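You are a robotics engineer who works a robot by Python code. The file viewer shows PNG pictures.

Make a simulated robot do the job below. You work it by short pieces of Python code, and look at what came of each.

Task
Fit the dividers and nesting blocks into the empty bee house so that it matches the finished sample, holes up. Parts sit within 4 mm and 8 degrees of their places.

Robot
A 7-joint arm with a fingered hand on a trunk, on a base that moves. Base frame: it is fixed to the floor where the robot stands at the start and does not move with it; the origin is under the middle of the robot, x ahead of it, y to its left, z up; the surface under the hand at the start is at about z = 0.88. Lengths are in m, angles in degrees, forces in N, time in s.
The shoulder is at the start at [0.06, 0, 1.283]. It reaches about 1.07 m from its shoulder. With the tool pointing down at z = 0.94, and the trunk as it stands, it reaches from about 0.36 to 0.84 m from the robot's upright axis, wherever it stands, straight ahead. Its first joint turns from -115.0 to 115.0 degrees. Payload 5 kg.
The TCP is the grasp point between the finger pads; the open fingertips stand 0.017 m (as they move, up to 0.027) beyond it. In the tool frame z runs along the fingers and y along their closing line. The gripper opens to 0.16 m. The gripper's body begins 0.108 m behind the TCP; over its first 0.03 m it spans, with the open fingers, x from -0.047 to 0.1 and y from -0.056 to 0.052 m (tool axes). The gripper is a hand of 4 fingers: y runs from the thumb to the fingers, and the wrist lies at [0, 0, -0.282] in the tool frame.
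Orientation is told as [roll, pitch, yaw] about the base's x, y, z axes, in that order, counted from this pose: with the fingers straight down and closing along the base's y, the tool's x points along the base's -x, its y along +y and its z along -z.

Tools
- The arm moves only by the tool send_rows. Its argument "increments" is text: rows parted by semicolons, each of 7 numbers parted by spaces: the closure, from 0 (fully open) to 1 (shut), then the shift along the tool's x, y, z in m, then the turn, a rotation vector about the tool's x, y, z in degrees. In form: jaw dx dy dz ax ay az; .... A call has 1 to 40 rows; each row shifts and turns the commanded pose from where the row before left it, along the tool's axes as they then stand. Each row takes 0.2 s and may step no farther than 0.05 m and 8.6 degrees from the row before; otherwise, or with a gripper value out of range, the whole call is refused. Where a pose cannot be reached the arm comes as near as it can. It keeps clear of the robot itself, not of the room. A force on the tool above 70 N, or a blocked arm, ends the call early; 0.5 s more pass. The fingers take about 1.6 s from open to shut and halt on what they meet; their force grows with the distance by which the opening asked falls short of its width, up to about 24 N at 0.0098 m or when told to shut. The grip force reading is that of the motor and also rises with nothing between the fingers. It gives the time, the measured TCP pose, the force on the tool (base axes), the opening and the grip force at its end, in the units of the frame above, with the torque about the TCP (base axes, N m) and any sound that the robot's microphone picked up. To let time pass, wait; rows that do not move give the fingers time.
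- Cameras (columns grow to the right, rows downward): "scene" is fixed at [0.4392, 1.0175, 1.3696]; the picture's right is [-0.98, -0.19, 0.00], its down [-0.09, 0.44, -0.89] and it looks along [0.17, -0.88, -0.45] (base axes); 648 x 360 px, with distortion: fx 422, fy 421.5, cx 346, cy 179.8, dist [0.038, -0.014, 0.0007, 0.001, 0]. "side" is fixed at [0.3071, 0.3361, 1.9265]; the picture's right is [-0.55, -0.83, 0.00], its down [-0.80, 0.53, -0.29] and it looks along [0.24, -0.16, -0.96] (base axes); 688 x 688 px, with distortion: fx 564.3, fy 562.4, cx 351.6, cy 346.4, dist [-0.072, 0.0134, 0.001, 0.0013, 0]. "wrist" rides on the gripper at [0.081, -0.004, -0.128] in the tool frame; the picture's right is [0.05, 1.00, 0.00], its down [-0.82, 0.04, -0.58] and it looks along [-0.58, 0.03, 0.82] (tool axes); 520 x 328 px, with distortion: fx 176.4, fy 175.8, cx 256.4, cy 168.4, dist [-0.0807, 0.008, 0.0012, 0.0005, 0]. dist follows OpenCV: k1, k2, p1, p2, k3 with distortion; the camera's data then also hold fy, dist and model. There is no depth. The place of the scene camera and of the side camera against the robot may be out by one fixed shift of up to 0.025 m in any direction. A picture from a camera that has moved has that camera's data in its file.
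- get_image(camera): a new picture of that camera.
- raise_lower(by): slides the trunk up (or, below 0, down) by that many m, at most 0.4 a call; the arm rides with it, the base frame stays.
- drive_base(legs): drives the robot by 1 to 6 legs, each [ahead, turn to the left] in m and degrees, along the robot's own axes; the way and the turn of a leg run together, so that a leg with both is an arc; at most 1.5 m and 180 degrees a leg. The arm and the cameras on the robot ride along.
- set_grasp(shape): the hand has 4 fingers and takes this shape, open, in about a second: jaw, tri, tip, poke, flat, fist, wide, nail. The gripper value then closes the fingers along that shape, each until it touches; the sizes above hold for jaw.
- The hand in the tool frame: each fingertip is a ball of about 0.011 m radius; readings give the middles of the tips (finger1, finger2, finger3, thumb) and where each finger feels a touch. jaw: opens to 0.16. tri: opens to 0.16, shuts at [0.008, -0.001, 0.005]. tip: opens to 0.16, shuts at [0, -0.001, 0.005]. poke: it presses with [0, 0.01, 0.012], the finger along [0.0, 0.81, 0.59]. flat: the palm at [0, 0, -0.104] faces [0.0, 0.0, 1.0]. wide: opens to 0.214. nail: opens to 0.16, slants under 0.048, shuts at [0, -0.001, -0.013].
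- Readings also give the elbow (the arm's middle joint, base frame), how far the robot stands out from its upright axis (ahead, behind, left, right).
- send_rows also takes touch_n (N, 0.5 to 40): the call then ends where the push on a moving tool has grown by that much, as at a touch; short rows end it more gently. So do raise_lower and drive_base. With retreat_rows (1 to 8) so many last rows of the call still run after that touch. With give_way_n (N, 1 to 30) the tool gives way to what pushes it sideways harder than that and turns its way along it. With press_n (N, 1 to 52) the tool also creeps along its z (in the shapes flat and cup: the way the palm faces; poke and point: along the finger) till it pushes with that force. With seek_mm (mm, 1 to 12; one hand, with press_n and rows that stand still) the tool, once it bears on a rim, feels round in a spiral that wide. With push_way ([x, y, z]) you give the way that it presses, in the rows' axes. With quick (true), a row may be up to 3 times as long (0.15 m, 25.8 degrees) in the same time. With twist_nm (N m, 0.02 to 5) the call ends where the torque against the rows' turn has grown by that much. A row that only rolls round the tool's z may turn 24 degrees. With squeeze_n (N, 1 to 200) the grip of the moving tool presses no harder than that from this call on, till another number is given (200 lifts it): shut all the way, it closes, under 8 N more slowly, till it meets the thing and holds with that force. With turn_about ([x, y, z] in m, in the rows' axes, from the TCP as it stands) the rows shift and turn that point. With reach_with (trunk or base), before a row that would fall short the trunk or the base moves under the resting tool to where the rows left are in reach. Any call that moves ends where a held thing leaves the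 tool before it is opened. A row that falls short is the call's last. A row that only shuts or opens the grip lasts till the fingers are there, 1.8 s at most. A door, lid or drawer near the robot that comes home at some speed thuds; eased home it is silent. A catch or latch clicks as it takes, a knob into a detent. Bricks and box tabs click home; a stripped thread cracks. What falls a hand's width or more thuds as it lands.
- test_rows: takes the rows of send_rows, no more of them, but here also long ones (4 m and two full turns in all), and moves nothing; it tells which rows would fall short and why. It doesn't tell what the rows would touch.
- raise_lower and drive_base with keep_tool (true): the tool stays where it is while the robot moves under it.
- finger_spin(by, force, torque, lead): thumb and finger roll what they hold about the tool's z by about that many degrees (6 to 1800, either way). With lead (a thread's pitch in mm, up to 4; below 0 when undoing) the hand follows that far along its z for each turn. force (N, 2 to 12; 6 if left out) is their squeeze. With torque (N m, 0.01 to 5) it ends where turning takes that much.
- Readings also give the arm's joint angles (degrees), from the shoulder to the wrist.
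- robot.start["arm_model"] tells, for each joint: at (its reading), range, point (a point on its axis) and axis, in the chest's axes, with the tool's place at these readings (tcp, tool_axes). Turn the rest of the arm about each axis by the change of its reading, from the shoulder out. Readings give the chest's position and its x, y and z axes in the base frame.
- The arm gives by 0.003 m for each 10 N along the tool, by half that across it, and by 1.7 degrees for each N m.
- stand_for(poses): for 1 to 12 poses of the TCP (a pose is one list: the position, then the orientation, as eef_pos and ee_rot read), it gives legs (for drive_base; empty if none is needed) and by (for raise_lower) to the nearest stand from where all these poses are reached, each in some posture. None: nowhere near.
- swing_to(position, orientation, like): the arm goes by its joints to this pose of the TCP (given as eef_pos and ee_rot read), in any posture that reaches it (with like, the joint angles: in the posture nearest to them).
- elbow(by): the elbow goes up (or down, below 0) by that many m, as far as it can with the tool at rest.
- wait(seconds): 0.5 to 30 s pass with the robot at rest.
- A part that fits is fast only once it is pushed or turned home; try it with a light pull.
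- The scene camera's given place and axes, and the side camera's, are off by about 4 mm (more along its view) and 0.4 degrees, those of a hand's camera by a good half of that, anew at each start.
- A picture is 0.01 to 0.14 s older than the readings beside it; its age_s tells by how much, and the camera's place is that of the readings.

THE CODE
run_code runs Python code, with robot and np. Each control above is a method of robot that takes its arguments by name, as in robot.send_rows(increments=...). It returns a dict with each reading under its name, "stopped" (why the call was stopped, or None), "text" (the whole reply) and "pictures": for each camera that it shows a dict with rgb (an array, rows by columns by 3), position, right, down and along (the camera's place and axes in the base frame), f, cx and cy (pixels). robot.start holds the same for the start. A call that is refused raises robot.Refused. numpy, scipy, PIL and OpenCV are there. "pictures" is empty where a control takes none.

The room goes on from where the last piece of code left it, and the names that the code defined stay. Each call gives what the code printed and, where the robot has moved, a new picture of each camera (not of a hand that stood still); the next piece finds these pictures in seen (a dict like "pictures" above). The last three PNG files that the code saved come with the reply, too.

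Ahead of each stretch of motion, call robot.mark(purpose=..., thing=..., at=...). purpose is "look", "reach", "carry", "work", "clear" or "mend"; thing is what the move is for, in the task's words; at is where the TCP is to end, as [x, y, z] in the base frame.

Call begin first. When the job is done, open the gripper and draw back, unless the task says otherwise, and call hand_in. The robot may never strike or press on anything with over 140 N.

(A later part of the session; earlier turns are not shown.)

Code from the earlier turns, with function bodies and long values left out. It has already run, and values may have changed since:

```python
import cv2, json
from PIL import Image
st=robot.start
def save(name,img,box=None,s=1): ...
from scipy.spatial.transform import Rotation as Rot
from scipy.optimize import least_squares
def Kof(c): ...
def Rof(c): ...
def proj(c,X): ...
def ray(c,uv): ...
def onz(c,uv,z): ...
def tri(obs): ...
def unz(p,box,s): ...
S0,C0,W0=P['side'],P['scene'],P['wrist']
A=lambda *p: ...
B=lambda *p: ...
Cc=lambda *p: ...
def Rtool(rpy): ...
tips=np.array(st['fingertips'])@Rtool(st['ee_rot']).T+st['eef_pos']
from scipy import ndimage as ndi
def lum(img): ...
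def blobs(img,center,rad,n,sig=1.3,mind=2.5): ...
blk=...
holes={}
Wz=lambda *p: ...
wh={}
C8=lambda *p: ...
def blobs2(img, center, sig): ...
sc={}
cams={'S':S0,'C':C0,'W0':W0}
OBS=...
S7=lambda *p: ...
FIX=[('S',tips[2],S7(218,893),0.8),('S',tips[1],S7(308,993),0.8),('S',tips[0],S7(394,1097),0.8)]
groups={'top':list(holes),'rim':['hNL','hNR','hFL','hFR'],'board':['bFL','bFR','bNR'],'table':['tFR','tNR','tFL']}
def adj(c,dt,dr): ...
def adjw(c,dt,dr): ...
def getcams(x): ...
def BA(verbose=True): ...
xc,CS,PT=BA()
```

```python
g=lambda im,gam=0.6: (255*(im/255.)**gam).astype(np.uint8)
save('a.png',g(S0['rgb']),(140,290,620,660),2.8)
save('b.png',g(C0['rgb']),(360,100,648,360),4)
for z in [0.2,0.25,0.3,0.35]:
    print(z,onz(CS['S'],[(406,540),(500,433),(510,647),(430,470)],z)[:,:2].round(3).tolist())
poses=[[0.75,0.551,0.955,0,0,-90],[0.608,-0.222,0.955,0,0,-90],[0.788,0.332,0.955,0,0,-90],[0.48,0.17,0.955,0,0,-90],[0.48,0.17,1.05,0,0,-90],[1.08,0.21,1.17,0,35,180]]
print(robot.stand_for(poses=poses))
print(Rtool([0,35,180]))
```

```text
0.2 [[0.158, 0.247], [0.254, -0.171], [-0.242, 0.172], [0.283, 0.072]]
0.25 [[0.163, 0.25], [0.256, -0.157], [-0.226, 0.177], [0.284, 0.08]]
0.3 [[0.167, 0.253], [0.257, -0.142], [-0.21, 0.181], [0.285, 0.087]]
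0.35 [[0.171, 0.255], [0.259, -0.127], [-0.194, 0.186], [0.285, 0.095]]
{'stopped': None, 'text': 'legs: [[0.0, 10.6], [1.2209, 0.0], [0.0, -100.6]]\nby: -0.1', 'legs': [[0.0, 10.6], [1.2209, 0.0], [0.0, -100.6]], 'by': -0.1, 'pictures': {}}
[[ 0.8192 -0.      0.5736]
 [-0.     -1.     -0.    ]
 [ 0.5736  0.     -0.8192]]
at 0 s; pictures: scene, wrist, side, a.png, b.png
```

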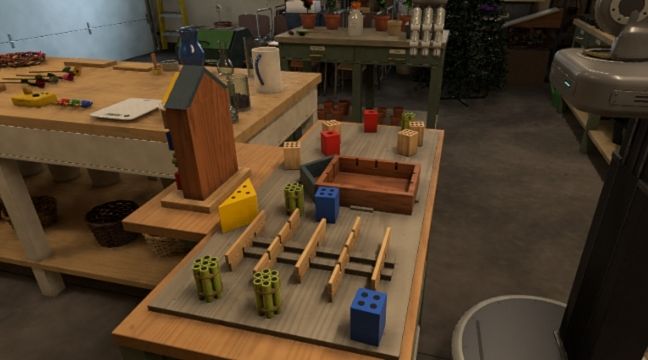

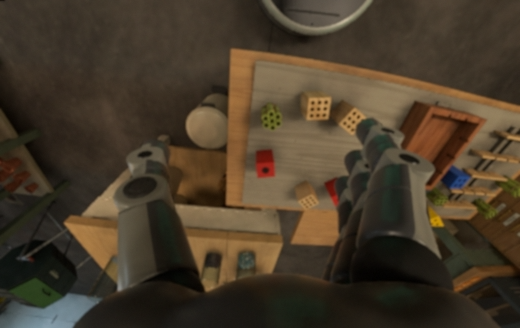

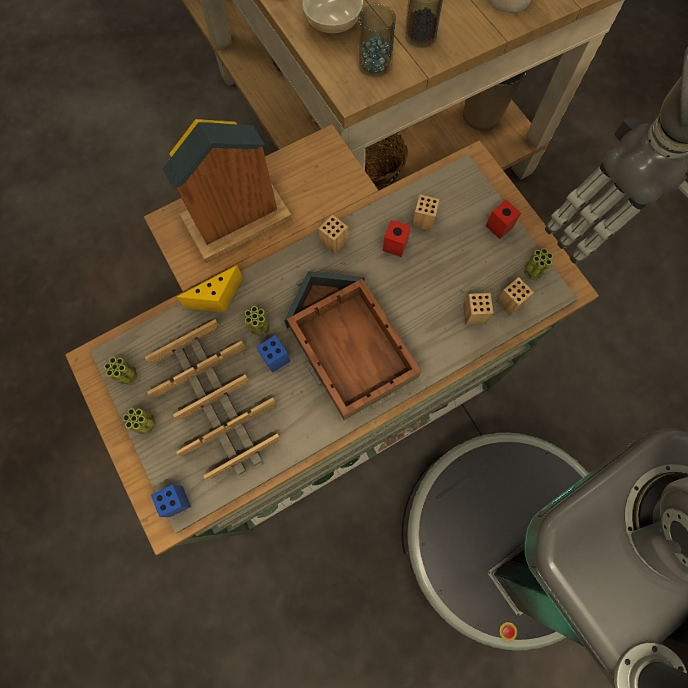

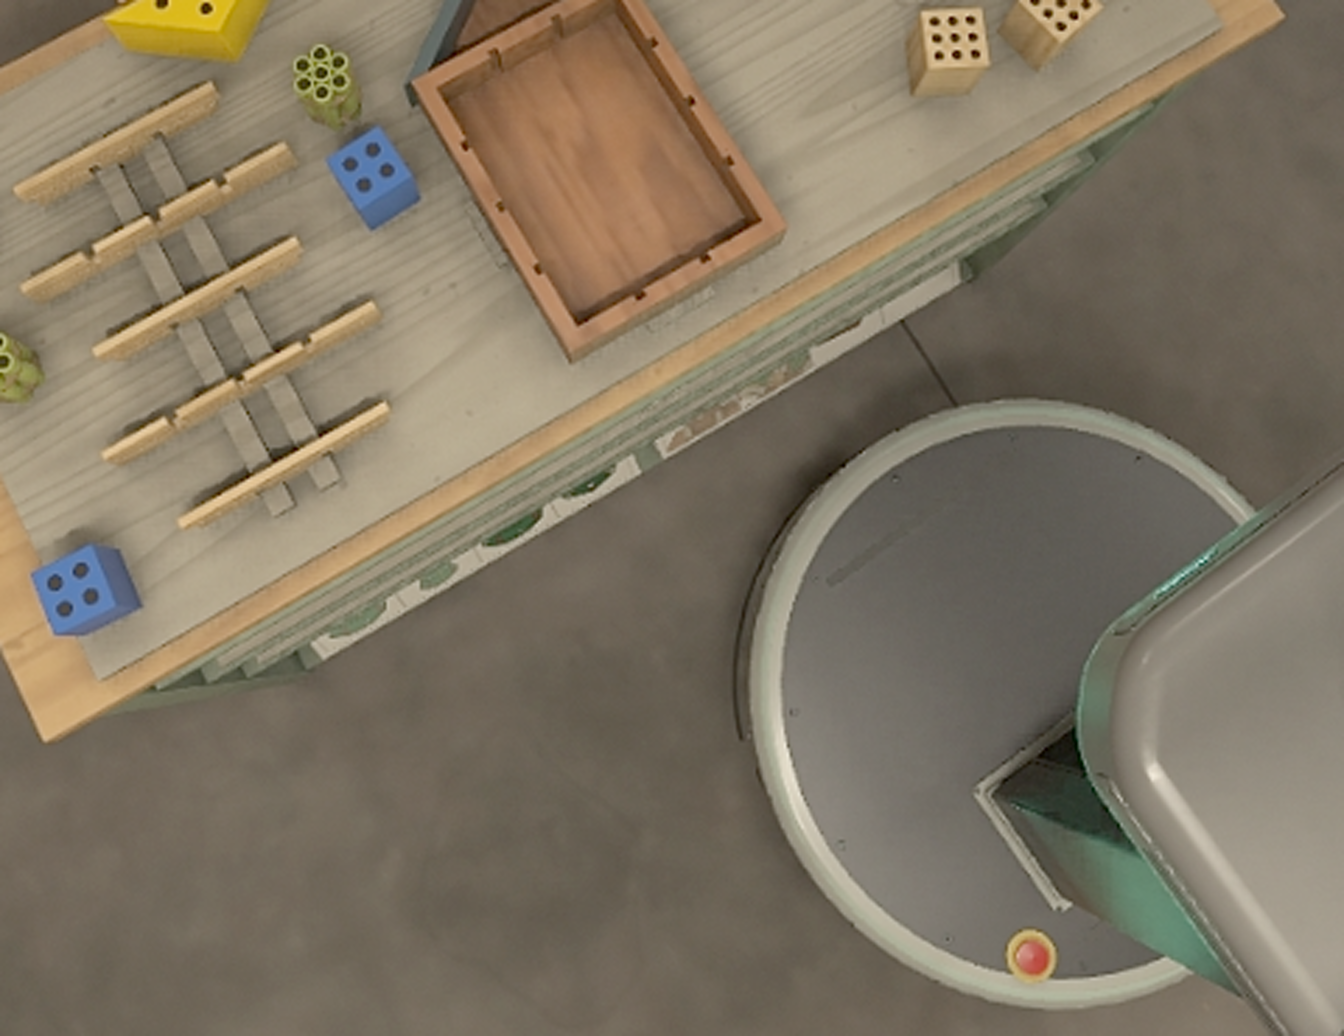

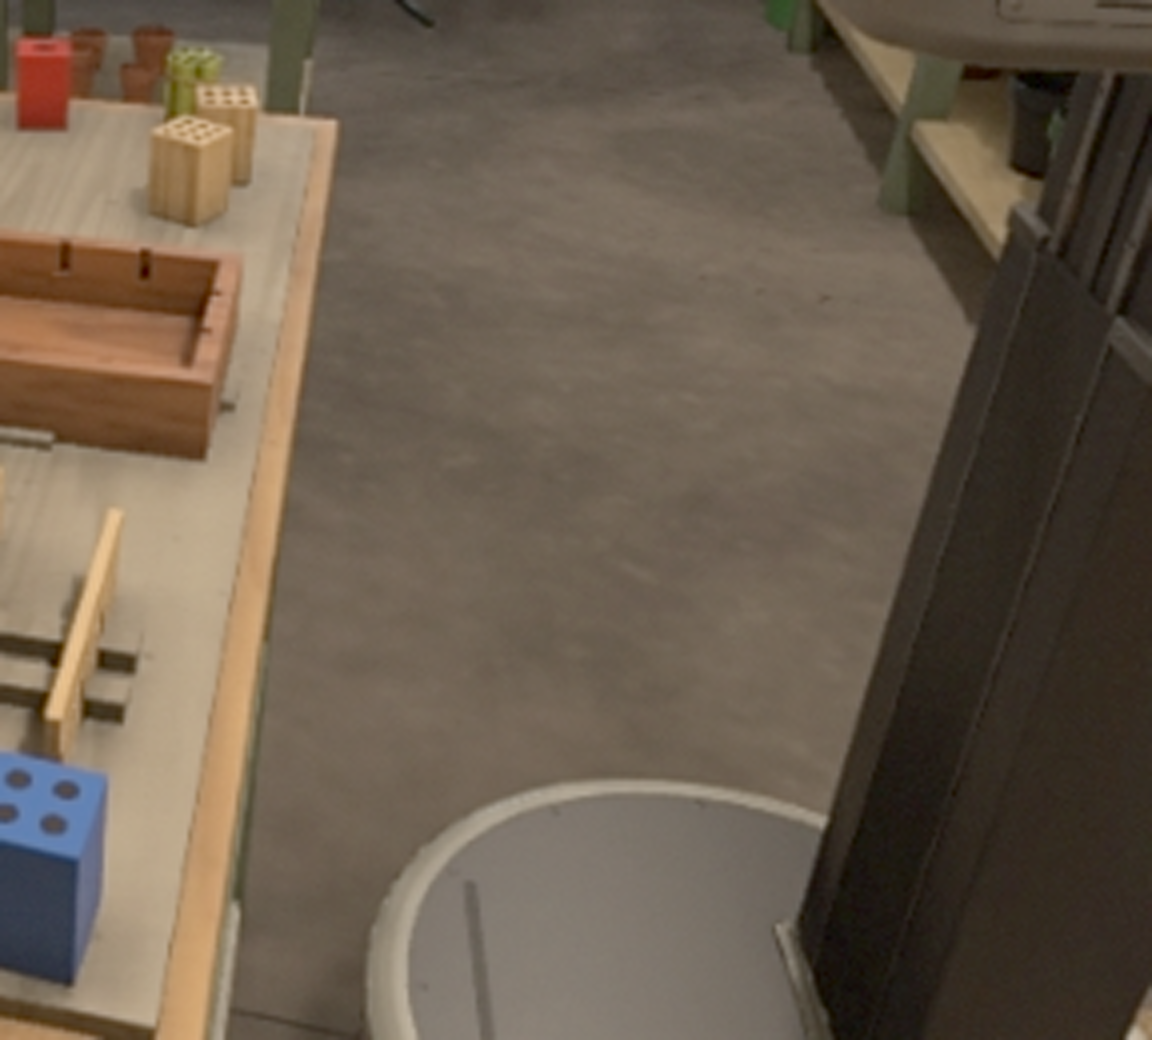

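```python
print(onz(CS['S'],[(252.5,525.7),(484.6,391.8),(370,458)],0.0), onz(CS['S'],[(252.5,525.7),(484.6,391.8)],0.1))
AM=st['arm_model']; q0=np.array(AM['at']); RNG=np.array(AM['range'])
def FK(q,base=(0,0,0),zc=1.2819,pts=False):
    T=np.eye(4); P=[]
    for i in range(7):
        a=np.array(AM['axis'][i]); a=a/np.linalg.norm(a); p=np.array(AM['point'][i])
        P.append((T@np.r_[p,1])[:3])
        R=Rot.from_rotvec(a*np.radians(q[i]-q0[i])).as_matrix()
        M=np.eye(4); M[:3,:3]=R; M[:3,3]=p-R@p; T=T@M
    E=np.eye(4); E[:3,:3]=np.array(AM['tool_axes']).T; E[:3,3]=AM['tcp']
    Bm=np.eye(4); Bm[:3,:3]=Rot.from_euler('z',base[2],degrees=True).as_matrix(); Bm[:3,3]=[base[0],base[1],zc]
    if pts: return Bm@T@E,[(Bm@np.r_[p,1])[:3] for p in P]
    return Bm@T@E
def IK(p,R,qs,base=(0,0,0),zc=1.2819):
    def r(q):
        T=FK(q,base,zc)
        return np.r_[(T[:3,3]-p)*1000,Rot.from_matrix(R.T@T[:3,:3]).as_rotvec()*300,(q-qs)*0.002,q[2]*0.01]
    s=least_squares(r,np.clip(qs,RNG[:,0]+.1,RNG[:,1]-.1),bounds=(RNG[:,0],RNG[:,1]))
    return s.x,np.linalg.norm(s.fun[:6])
b=(0.08,0.14,0)
for pz in [[0.75,0.551,0.955,0,0,-90],[0.75,0.551,1.05,0,0,-180],[0.608,-0.222,0.955,0,0,-90],[0.788,0.332,0.955,0,0,-90],[0.48,0.17,0.955,0,0,-90],[0.48,0.17,1.05,0,0,-90],[0.48,0.17,1.05,0,0,0],[0.48,0.17,1.05,0,0,-180],[1.06,0.21,1.17,0,35,180],[1.02,0.21,1.17,0,35,180]]:
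    qs=np.array([0,30,0,100,0,50,-120-pz[5] if pz[5]<=0 else 60.])
    q,e=IK(np.array(pz[:3]),Rtool(pz[3:]),qs,b,1.30 if pz[0]<1 else 1.375); print(pz,q.round(0),round(e,1))
```

```text
[[ 0.4549  0.6292  0.    ]
 [ 0.3922 -0.2741  0.    ]
 [ 0.4251  0.1854  0.    ]] [[ 0.4471  0.614   0.1   ]
 [ 0.3877 -0.2423  0.1   ]]
[0.75, 0.551, 0.955, 0, 0, -90] [-34.  69.  -1.  51. -18.  70.  14.] 0.0
[0.75, 0.551, 1.05, 0, 0, -180] [-34.  61.  -1.  52. -22.  79. 101.] 0.0
[0.608, -0.222, 0.955, 0, 0, -90] [ 37.  49.  -1.  93. -10.  44. -50.] 0.0
[0.788, 0.332, 0.955, 0, 0, -90] [-17.  59.  -1.  72. -14.  57.   1.] 0.0
[0.48, 0.17, 0.955, 0, 0, -90] [ -7.  30.  -2. 139.   2.  13.  -3.] 0.0
[0.48, 0.17, 1.05, 0, 0, -90] [ -6.  14.  -0. 140.  -8.  31.  -3.] 0.0
[0.48, 0.17, 1.05, 0, 0, 0] [ -6.  14.  -0. 140.  -8.  31. -93.] 0.0
[0.48, 0.17, 1.05, 0, 0, -180] [ -6.  14.  -0. 140.  -8.  31.  87.] 0.0
[1.06, 0.21, 1.17, 0, 35, 180] [ -6.  69.  -1.  39. -15.  44.  86.] 0.0
[1.02, 0.21, 1.17, 0, 35, 180] [ -6.  59.  -2.  57. -13.  33.  91.] 0.0
at 0 s; pictures: none, as the robot has not moved
```

```python
LAST=st
def show(r,keys=('stopped','time','eef_pos','ee_rot','ft_force','wrist_torque','gripper_width','finger_force','fingertips','joint angles')):
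    global LAST; LAST=r
    print(' | '.join(f"{k}={r.get(k)}" for k in keys))
robot.mark(purpose='look',thing='finished sample',at=[0.535,-0.107,1.147])
r=robot.drive_base(legs=[[0.02,70],[0.127,0],[0.02,-70]])
LAST=r; print(r['text'])
```

```text
time: 7.7
eef_pos: [0.5398, -0.0826, 1.147]
ee_rot: [0.1, 0.0, 2.6]
ft_force: [-0.3, 0.4, -0.7]
wrist_torque: [-0.01, -0.03, 0.04]
gripper_width: 0.1598
finger_force: 0.1
shape: jaw
fingertips: [[0.0294, 0.0905, 0.0062], [0.0002, 0.0899, 0.0058], [-0.0302, 0.0905, 0.0057], [-0.0001, -0.092, 0.0038]]
joint angles: [18.3, 16.0, -15.4, 113.5, -10.6, 59.9, -142.5]
elbow: [0.2612, 0.098, 1.6433]
trunk travel left (down, up): [-0.892, 0.098]
robot x, y, heading: [0.0679, 0.1431, 2.7]
stands out: [0.528, 0.302, 0.345, 0.357]
chest position: [0.069, 0.1455, 1.2814]
chest axes: [[0.999, 0.0452, 0.0], [-0.0452, 0.999, 0.0001], [0.0, -0.0001, 1.0]]
at 8 s; pictures: scene, wrist, side
```

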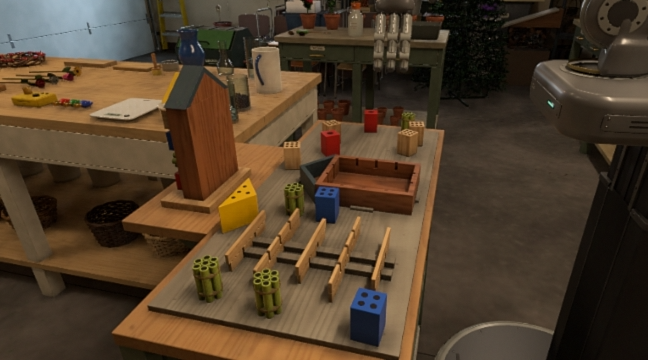

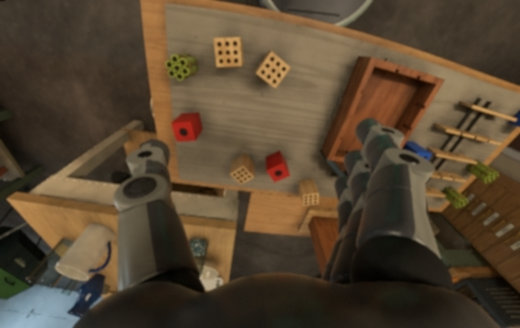

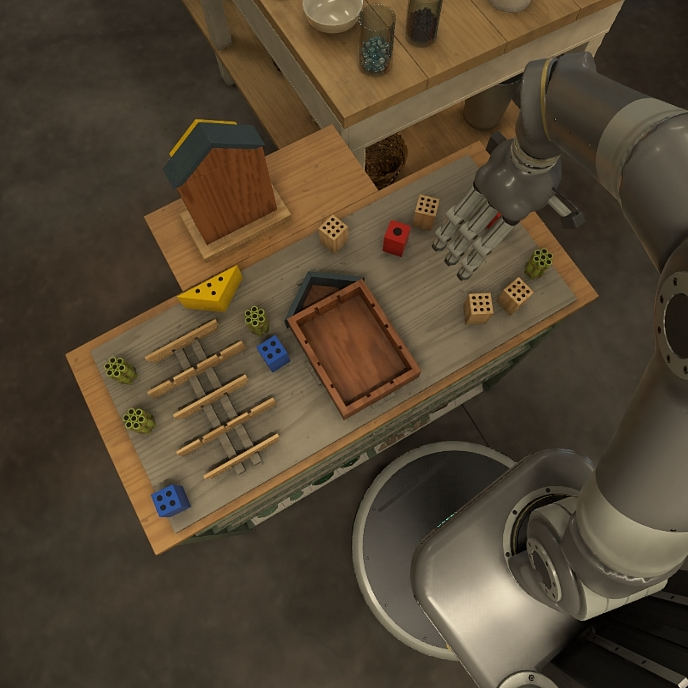

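```python
W1=seen['wrist']; S1=seen['side']; C1=seen['scene']; R1=r
from scipy.interpolate import BSpline
def pose_of(r): return np.array(r['eef_pos'],float),Rtool(r['ee_rot'])
YAW=[2.6]
def unwrap(y,ref): return y+360*np.round((ref-y)/360)
def cur6(r=None):
    r=r or LAST
    e=list(r['ee_rot']); e[2]=unwrap(e[2],YAW[0])
    return np.r_[r['eef_pos'],e]
def rows_from(poses,jaws):
    out=[]
    for i in range(1,len(poses)):
        a,b=poses[i-1],poses[i]
        Ra,Rb=Rtool(a[3:6]),Rtool(b[3:6])
        d=Ra.T@(b[:3]-a[:3]); rv=np.degrees(Rot.from_matrix(Ra.T@Rb).as_rotvec())
        j=jaws if np.isscalar(jaws) else jaws[i]
        out.append('%.4f %.5f %.5f %.5f %.3f %.3f %.3f'%(np.clip(j,0,1),*d,*rv))
    return out
def path(ctrl,step=0.04,ang=8.0,ease=2,endstep=None):
    """clamped B-spline through control poses (x y z roll pitch yaw [jaw]); even pace, eased at both ends"""
    ctrl=np.array(ctrl,float); n=len(ctrl); k=min(2,n-1)
    t=np.r_[[0]*k,np.linspace(0,1,n-k+1),[1]*k]
    D=BSpline(t,ctrl,k)(np.linspace(0,1,800))
    ds=np.maximum(np.linalg.norm(np.diff(D[:,:3],axis=0),axis=1)/step,np.linalg.norm(np.diff(D[:,3:6],axis=0),axis=1)/ang)
    s=np.r_[0,np.cumsum(ds)]; L=s[-1]
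    for N in range(1,200):
        w=np.array([min(1,(i+1)/(ease+1),(N-i)/(ease+1)) for i in range(N)])
        if w.sum()>=L: break
    ss=np.r_[0,np.cumsum(w)]/w.sum()*L
    return np.array([np.interp(ss,s,D[:,j]) for j in range(D.shape[1])]).T
def run(poses,jaws=None,test=False,**kw):
    global LAST
    if jaws is None: jaws=poses[:,6]
    rows=rows_from(poses,jaws)
    if test:
        t=robot.test_rows(increments='; '.join(rows[:40])); print(len(rows),t['text']); return t
    for i in range(0,len(rows),40):
        r=robot.send_rows(increments='; '.join(rows[i:i+40]),**kw)
        YAW[0]=poses[min(i+40,len(rows))][5]; LAST=r
        if r['stopped']: break
    return r
c=cur6()
PL=path([c,[0.68,0.05,1.25,0,0,-60],[0.85,0.2,1.29,0,10,-150],[1.04,0.21,1.27,0,32,-180],[1.055,0.21,1.19,0,32,-180]])
print(PL.round(3)); run(PL,0,test=True)
```

```text
[[   0.54    -0.083    1.147    0.1      0.       2.6  ]
 [   0.546   -0.077    1.151    0.096    0.002    0.019]
 [   0.557   -0.066    1.16     0.088    0.019   -5.142]
 [   0.574   -0.05     1.172    0.076    0.079  -12.883]
 [   0.591   -0.034    1.183    0.066    0.182  -20.625]
 [   0.608   -0.018    1.194    0.055    0.329  -28.365]
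 [   0.625   -0.003    1.205    0.046    0.525  -36.105]
 [   0.641    0.013    1.215    0.037    0.771  -43.843]
 [   0.658    0.028    1.225    0.029    1.071  -51.579]
 [   0.674    0.043    1.233    0.022    1.43   -59.312]
 [   0.69     0.057    1.242    0.015    1.85   -67.043]
 [   0.706    0.072    1.249    0.01     2.337  -74.769]
 [   0.721    0.086    1.256    0.006    2.896  -82.491]
 [   0.736    0.1      1.262    0.003    3.533  -90.206]
 [   0.751    0.113    1.266    0.001    4.255  -97.915]
 [   0.766    0.126    1.27     0.       5.069 -105.613]
 [   0.781    0.139    1.274    0.       6.007 -113.298]
 [   0.798    0.151    1.276    0.       7.108 -120.961]
 [   0.815    0.163    1.279    0.       8.408 -128.593]
 [   0.835    0.174    1.281    0.       9.955 -136.178]
 [   0.856    0.184    1.283    0.      11.823 -143.69 ]
 [   0.881    0.193    1.283    0.      14.125 -151.081]
 [   0.909    0.201    1.283    0.      17.05  -158.245]
 [   0.944    0.205    1.28     0.      20.938 -164.916]
 [   0.982    0.207    1.272    0.      25.237 -170.778]
 [   1.017    0.209    1.255    0.      28.915 -175.793]
 [   1.042    0.21     1.226    0.      31.282 -179.021]
 [   1.052    0.21     1.203    0.      31.927 -179.901]
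 [   1.055    0.21     1.19     0.      32.    -180.   ]]
28 would fall short: row 25, 26 (row 25: the arm is stretched; short by 0.008 m and 1.0 degrees; no clear posture reaches the last pose from here; it does with the base 0.1 m ahead and 0.0 to the left; it does with the tool turned by [18.0, -21.0, 11.0] degrees about the base axes; with reach_with the robot looks for a place from which the rows are in reach)
fingertips at the last pose, as now bent (base frame): [[1.084, 0.12, 1.201], [1.058, 0.12, 1.185], [1.033, 0.12, 1.169], [1.057, 0.302, 1.187]]
at 8 s; pictures: scene, wrist, side
```

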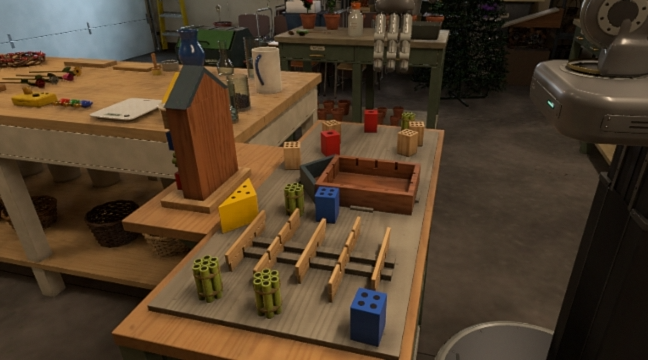

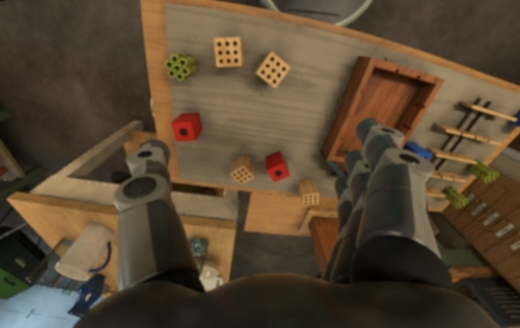

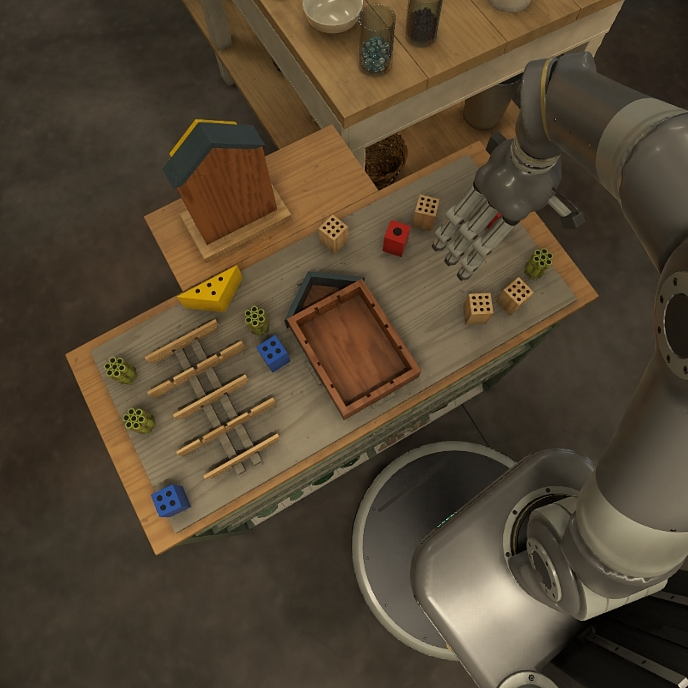

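```python
c=cur6()
PL=path([c,[0.66,0.05,1.24,0,5,-65],[0.84,0.2,1.265,0,28,-160],[1.03,0.21,1.25,0,38,-180],[1.05,0.21,1.165,0,35,-180]])
low=[]
for p in PL:
    R=Rtool(p[3:6]); pts=np.array([[x,y,z] for x in(-0.05,0.05) for y in(-0.106,0.101) for z in (0.017,)])@R.T+p[:3]
    low.append(pts[np.argmin(pts[:,2])])
print(np.c_[PL,low][14:].round(3))
t=run(PL,0,test=True)
if 'short' not in t['text']:
    robot.mark(purpose='look',thing='finished sample',at=[1.05,0.21,1.165])
    r=run(PL,0); show(r); print(r['elbow'],r['chest position'])
```

```text
[[   0.722    0.101    1.247    0.002   13.147  -97.561    0.611    0.07     1.219]
 [   0.736    0.113    1.25     0.001   14.789 -105.162    0.622    0.099    1.221]
 [   0.75     0.125    1.253    0.      16.557 -112.734    0.636    0.127    1.222]
 [   0.765    0.137    1.254    0.      18.404 -120.288    0.653    0.154    1.223]
 [   0.781    0.149    1.256    0.      20.289 -127.832    0.672    0.182    1.223]
 [   0.799    0.16     1.258    0.      22.222 -135.364    0.696    0.208    1.223]
 [   0.818    0.171    1.259    0.      24.219 -142.88     0.724    0.233    1.223]
 [   0.84     0.182    1.26     0.      26.302 -150.371    0.756    0.256    1.223]
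 [   0.867    0.192    1.26     0.      28.521 -157.824    0.794    0.277    1.221]
 [   0.901    0.201    1.26     0.      30.978 -165.153    0.841    0.295    1.219]
 [   0.939    0.205    1.257    0.      33.225 -170.452    0.89     0.304    1.215]
 [   0.977    0.207    1.249    0.      34.976 -174.316    0.936    0.31     1.207]
 [   1.011    0.209    1.231    0.      35.999 -177.495    0.976    0.313    1.188]
 [   1.036    0.21     1.201    0.      35.977 -179.429    1.005    0.315    1.158]
 [   1.047    0.21     1.177    0.      35.41  -179.942    1.016    0.316    1.135]
 [   1.05     0.21     1.165    0.      35.    -180.       1.019    0.316    1.122]]
29 every row is in reach
fingertips at the last pose, as now bent (base frame): [[1.078, 0.12, 1.177], [1.054, 0.12, 1.16], [1.029, 0.12, 1.143], [1.053, 0.302, 1.162]]
stopped=None | time=14.7 | eef_pos=[1.0506, 0.2107, 1.1661] | ee_rot=[0.0, 35.1, -179.9] | ft_force=[0.5, -0.1, -0.4] | wrist_torque=[-0.01, 0.01, 0.01] | gripper_width=0.1598 | finger_force=0.1 | fingertips=[[0.0294, 0.0905, 0.0062], [0.0002, 0.0899, 0.0058], [-0.0302, 0.0905, 0.0057], [-0.0001, -0.092, 0.0038]] | joint angles=[-13.0, 69.6, -43.6, 31.8, 28.4, 60.3, 66.4]
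[0.4955, 0.2232, 1.3891] [0.069, 0.1457, 1.2816]
at 15 s; pictures: scene, wrist, side
```

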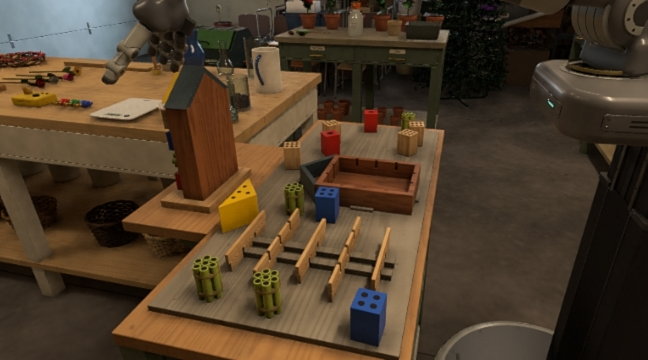

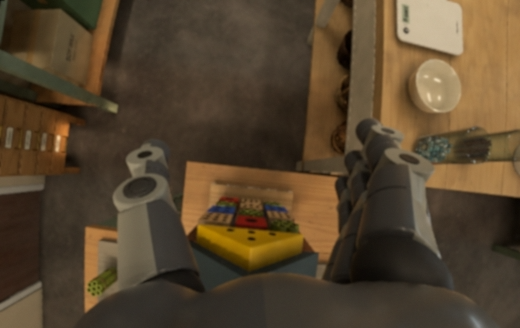

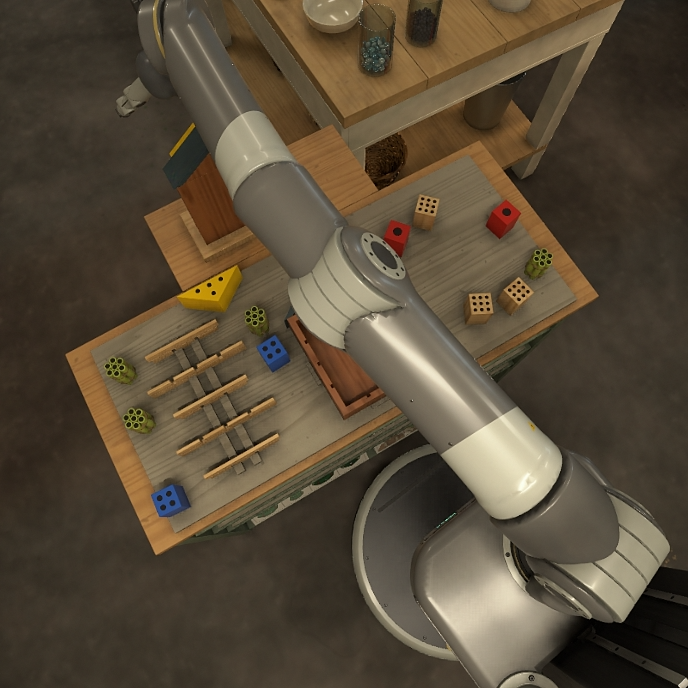

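```python
W2=seen['wrist']; S2=seen['side']; C2=seen['scene']; R2=r
save('a.png',W2['rgb'],(180,175,325,280),9)
ims=[W2['rgb']]+[robot.get_image(camera='wrist')['pictures']['wrist']['rgb'] for i in range(3)]
print([np.abs(i.astype(float)-ims[0]).mean() for i in ims])
def rect(c,o,u,v,w,h,res,img=None):
    U,V=np.meshgrid((np.arange(int(w/res))+.5)*res,(np.arange(int(h/res))+.5)*res)
    X=np.array(o)+U[...,None]*np.array(u)+V[...,None]*np.array(v)
    uv=proj(c,X.reshape(-1,3)).reshape(*U.shape,2).astype(np.float32)
    return cv2.remap(c['rgb'] if img is None else img,uv[...,0],uv[...,1],cv2.INTER_CUBIC)
w2=adjw(W2,xc[15:18],xc[18:21])
# seen from the front (from +x): picture's right is +y
a=np.radians(-3.4); ey=np.array([-np.sin(a),np.cos(a),0])
im=rect(w2,np.array([0.956,0.209,1.19])-0.1*ey,ey,[0,0,-1],0.2,0.31,0.0003,np.mean(ims,0).astype(np.uint8))
Image.fromarray(im).save('b.png')
save('c.png',g(C0['rgb'],0.7),(150,60,215,205),8)
```

```text
[np.float64(0.0), np.float64(1.4676184333958724), np.float64(2.9479811601000625), np.float64(9.613688242651657)]
at 15 s; pictures: a.png, b.png, c.png
```

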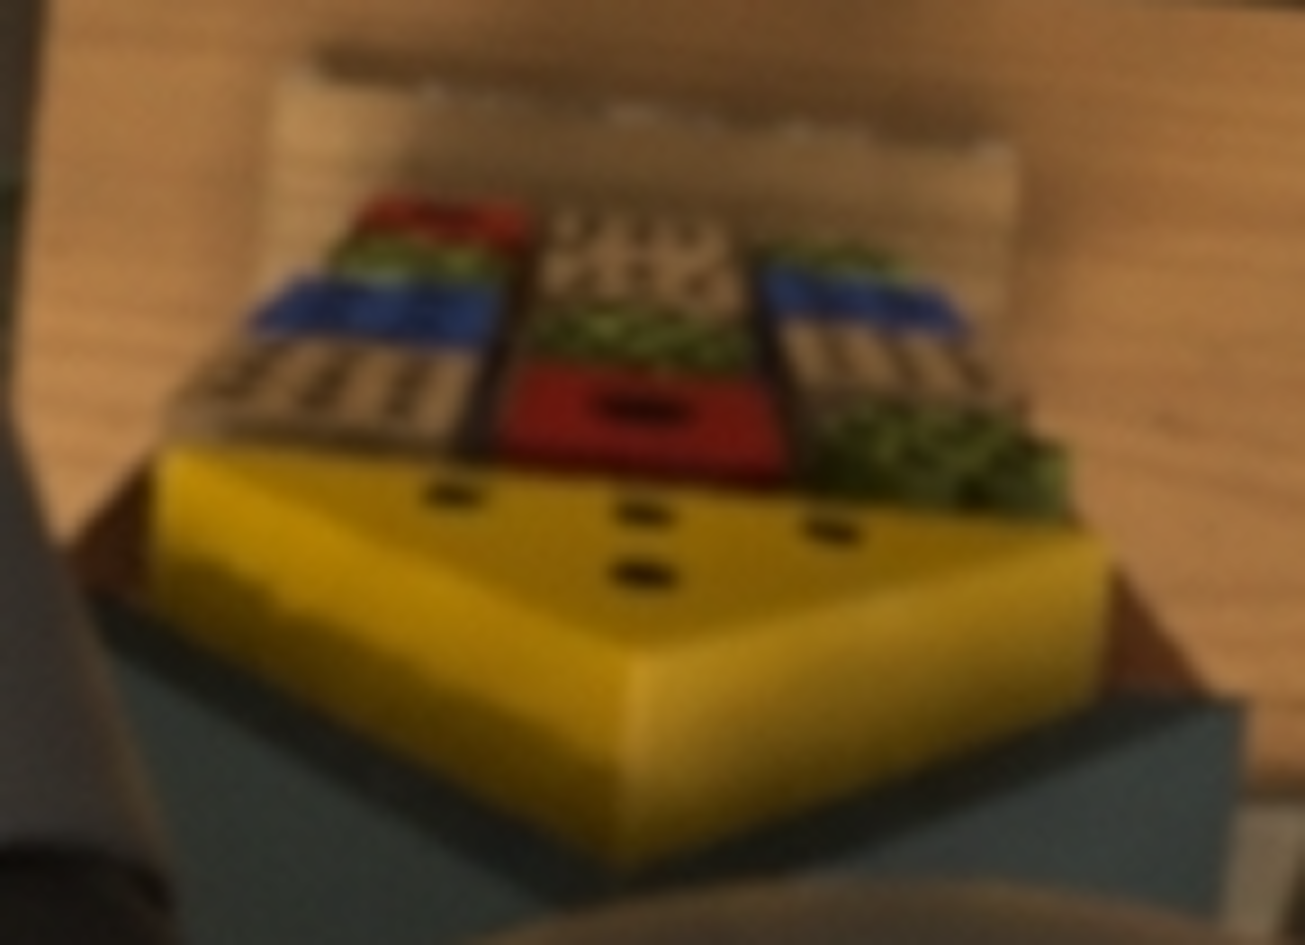

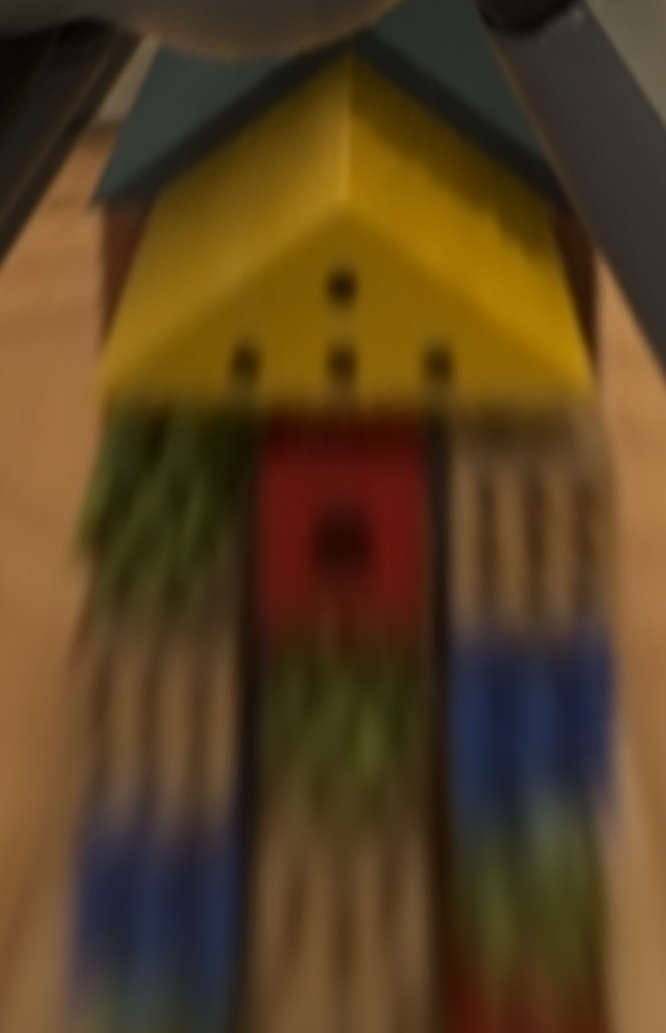

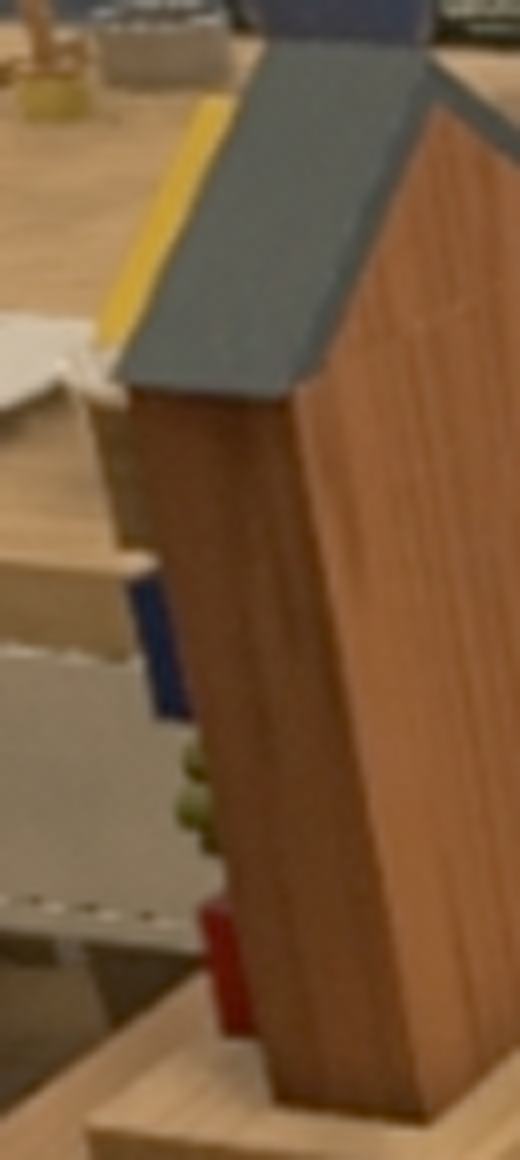

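```python
Z9=lambda *p: unz(p,(180,175),9)
yh=[Z9(455,494),Z9(644,514),Z9(832,529),Z9(644,574),Z9(641,408)]
for xx in [0.960,0.965,0.97,0.975]:
    d=ray(w2,yh); n=np.array([np.cos(a),np.sin(a),0]); t=((np.array([xx,0.209,0])-w2['position'])@n)/(d@n)
    X=w2['position']+d*t[:,None]; print(xx,np.linalg.norm(X[0]-X[2]),np.linalg.norm(X[1]-X[3]),X[4])
avg=np.mean([i.astype(float)/i.mean()*ims[0].mean() for i in ims],0)
sharp=np.clip(avg+1.5*(avg-cv2.GaussianBlur(avg,(0,0),1.2)),0,255).astype(np.uint8)
im=rect(w2,np.array([0.970,0.209,1.19])-0.1*ey,ey,[0,0,-1],0.2,0.31,0.0003,g(sharp,0.7))
Image.fromarray(im).save('a.png')
im=rect(CS['S'],[0.74,0.30,PT['hNR'][2]],[0,-1,0],[-1,0,0],0.26,0.32,0.00025); Image.fromarray(im).save('b.png')
im=rect(CS['S'],[0.78,0.56,0.935],[0,-1,0],[-1,0,0],0.28,0.32,0.00025); Image.fromarray(im).save('c.png')
```

```text
0.96 0.055290344851631604 0.02193542386725491 [0.9602 0.2121 1.0393]
0.965 0.05199944512109081 0.02062982013684319 [0.9652 0.2123 1.056 ]
0.97 0.04870854539055003 0.019324216406431245 [0.9702 0.2125 1.0727]
0.975 0.04541764566000923 0.0180186126760193 [0.9752 0.2127 1.0893]
at 15 s; pictures: a.png, b.png, c.png
```

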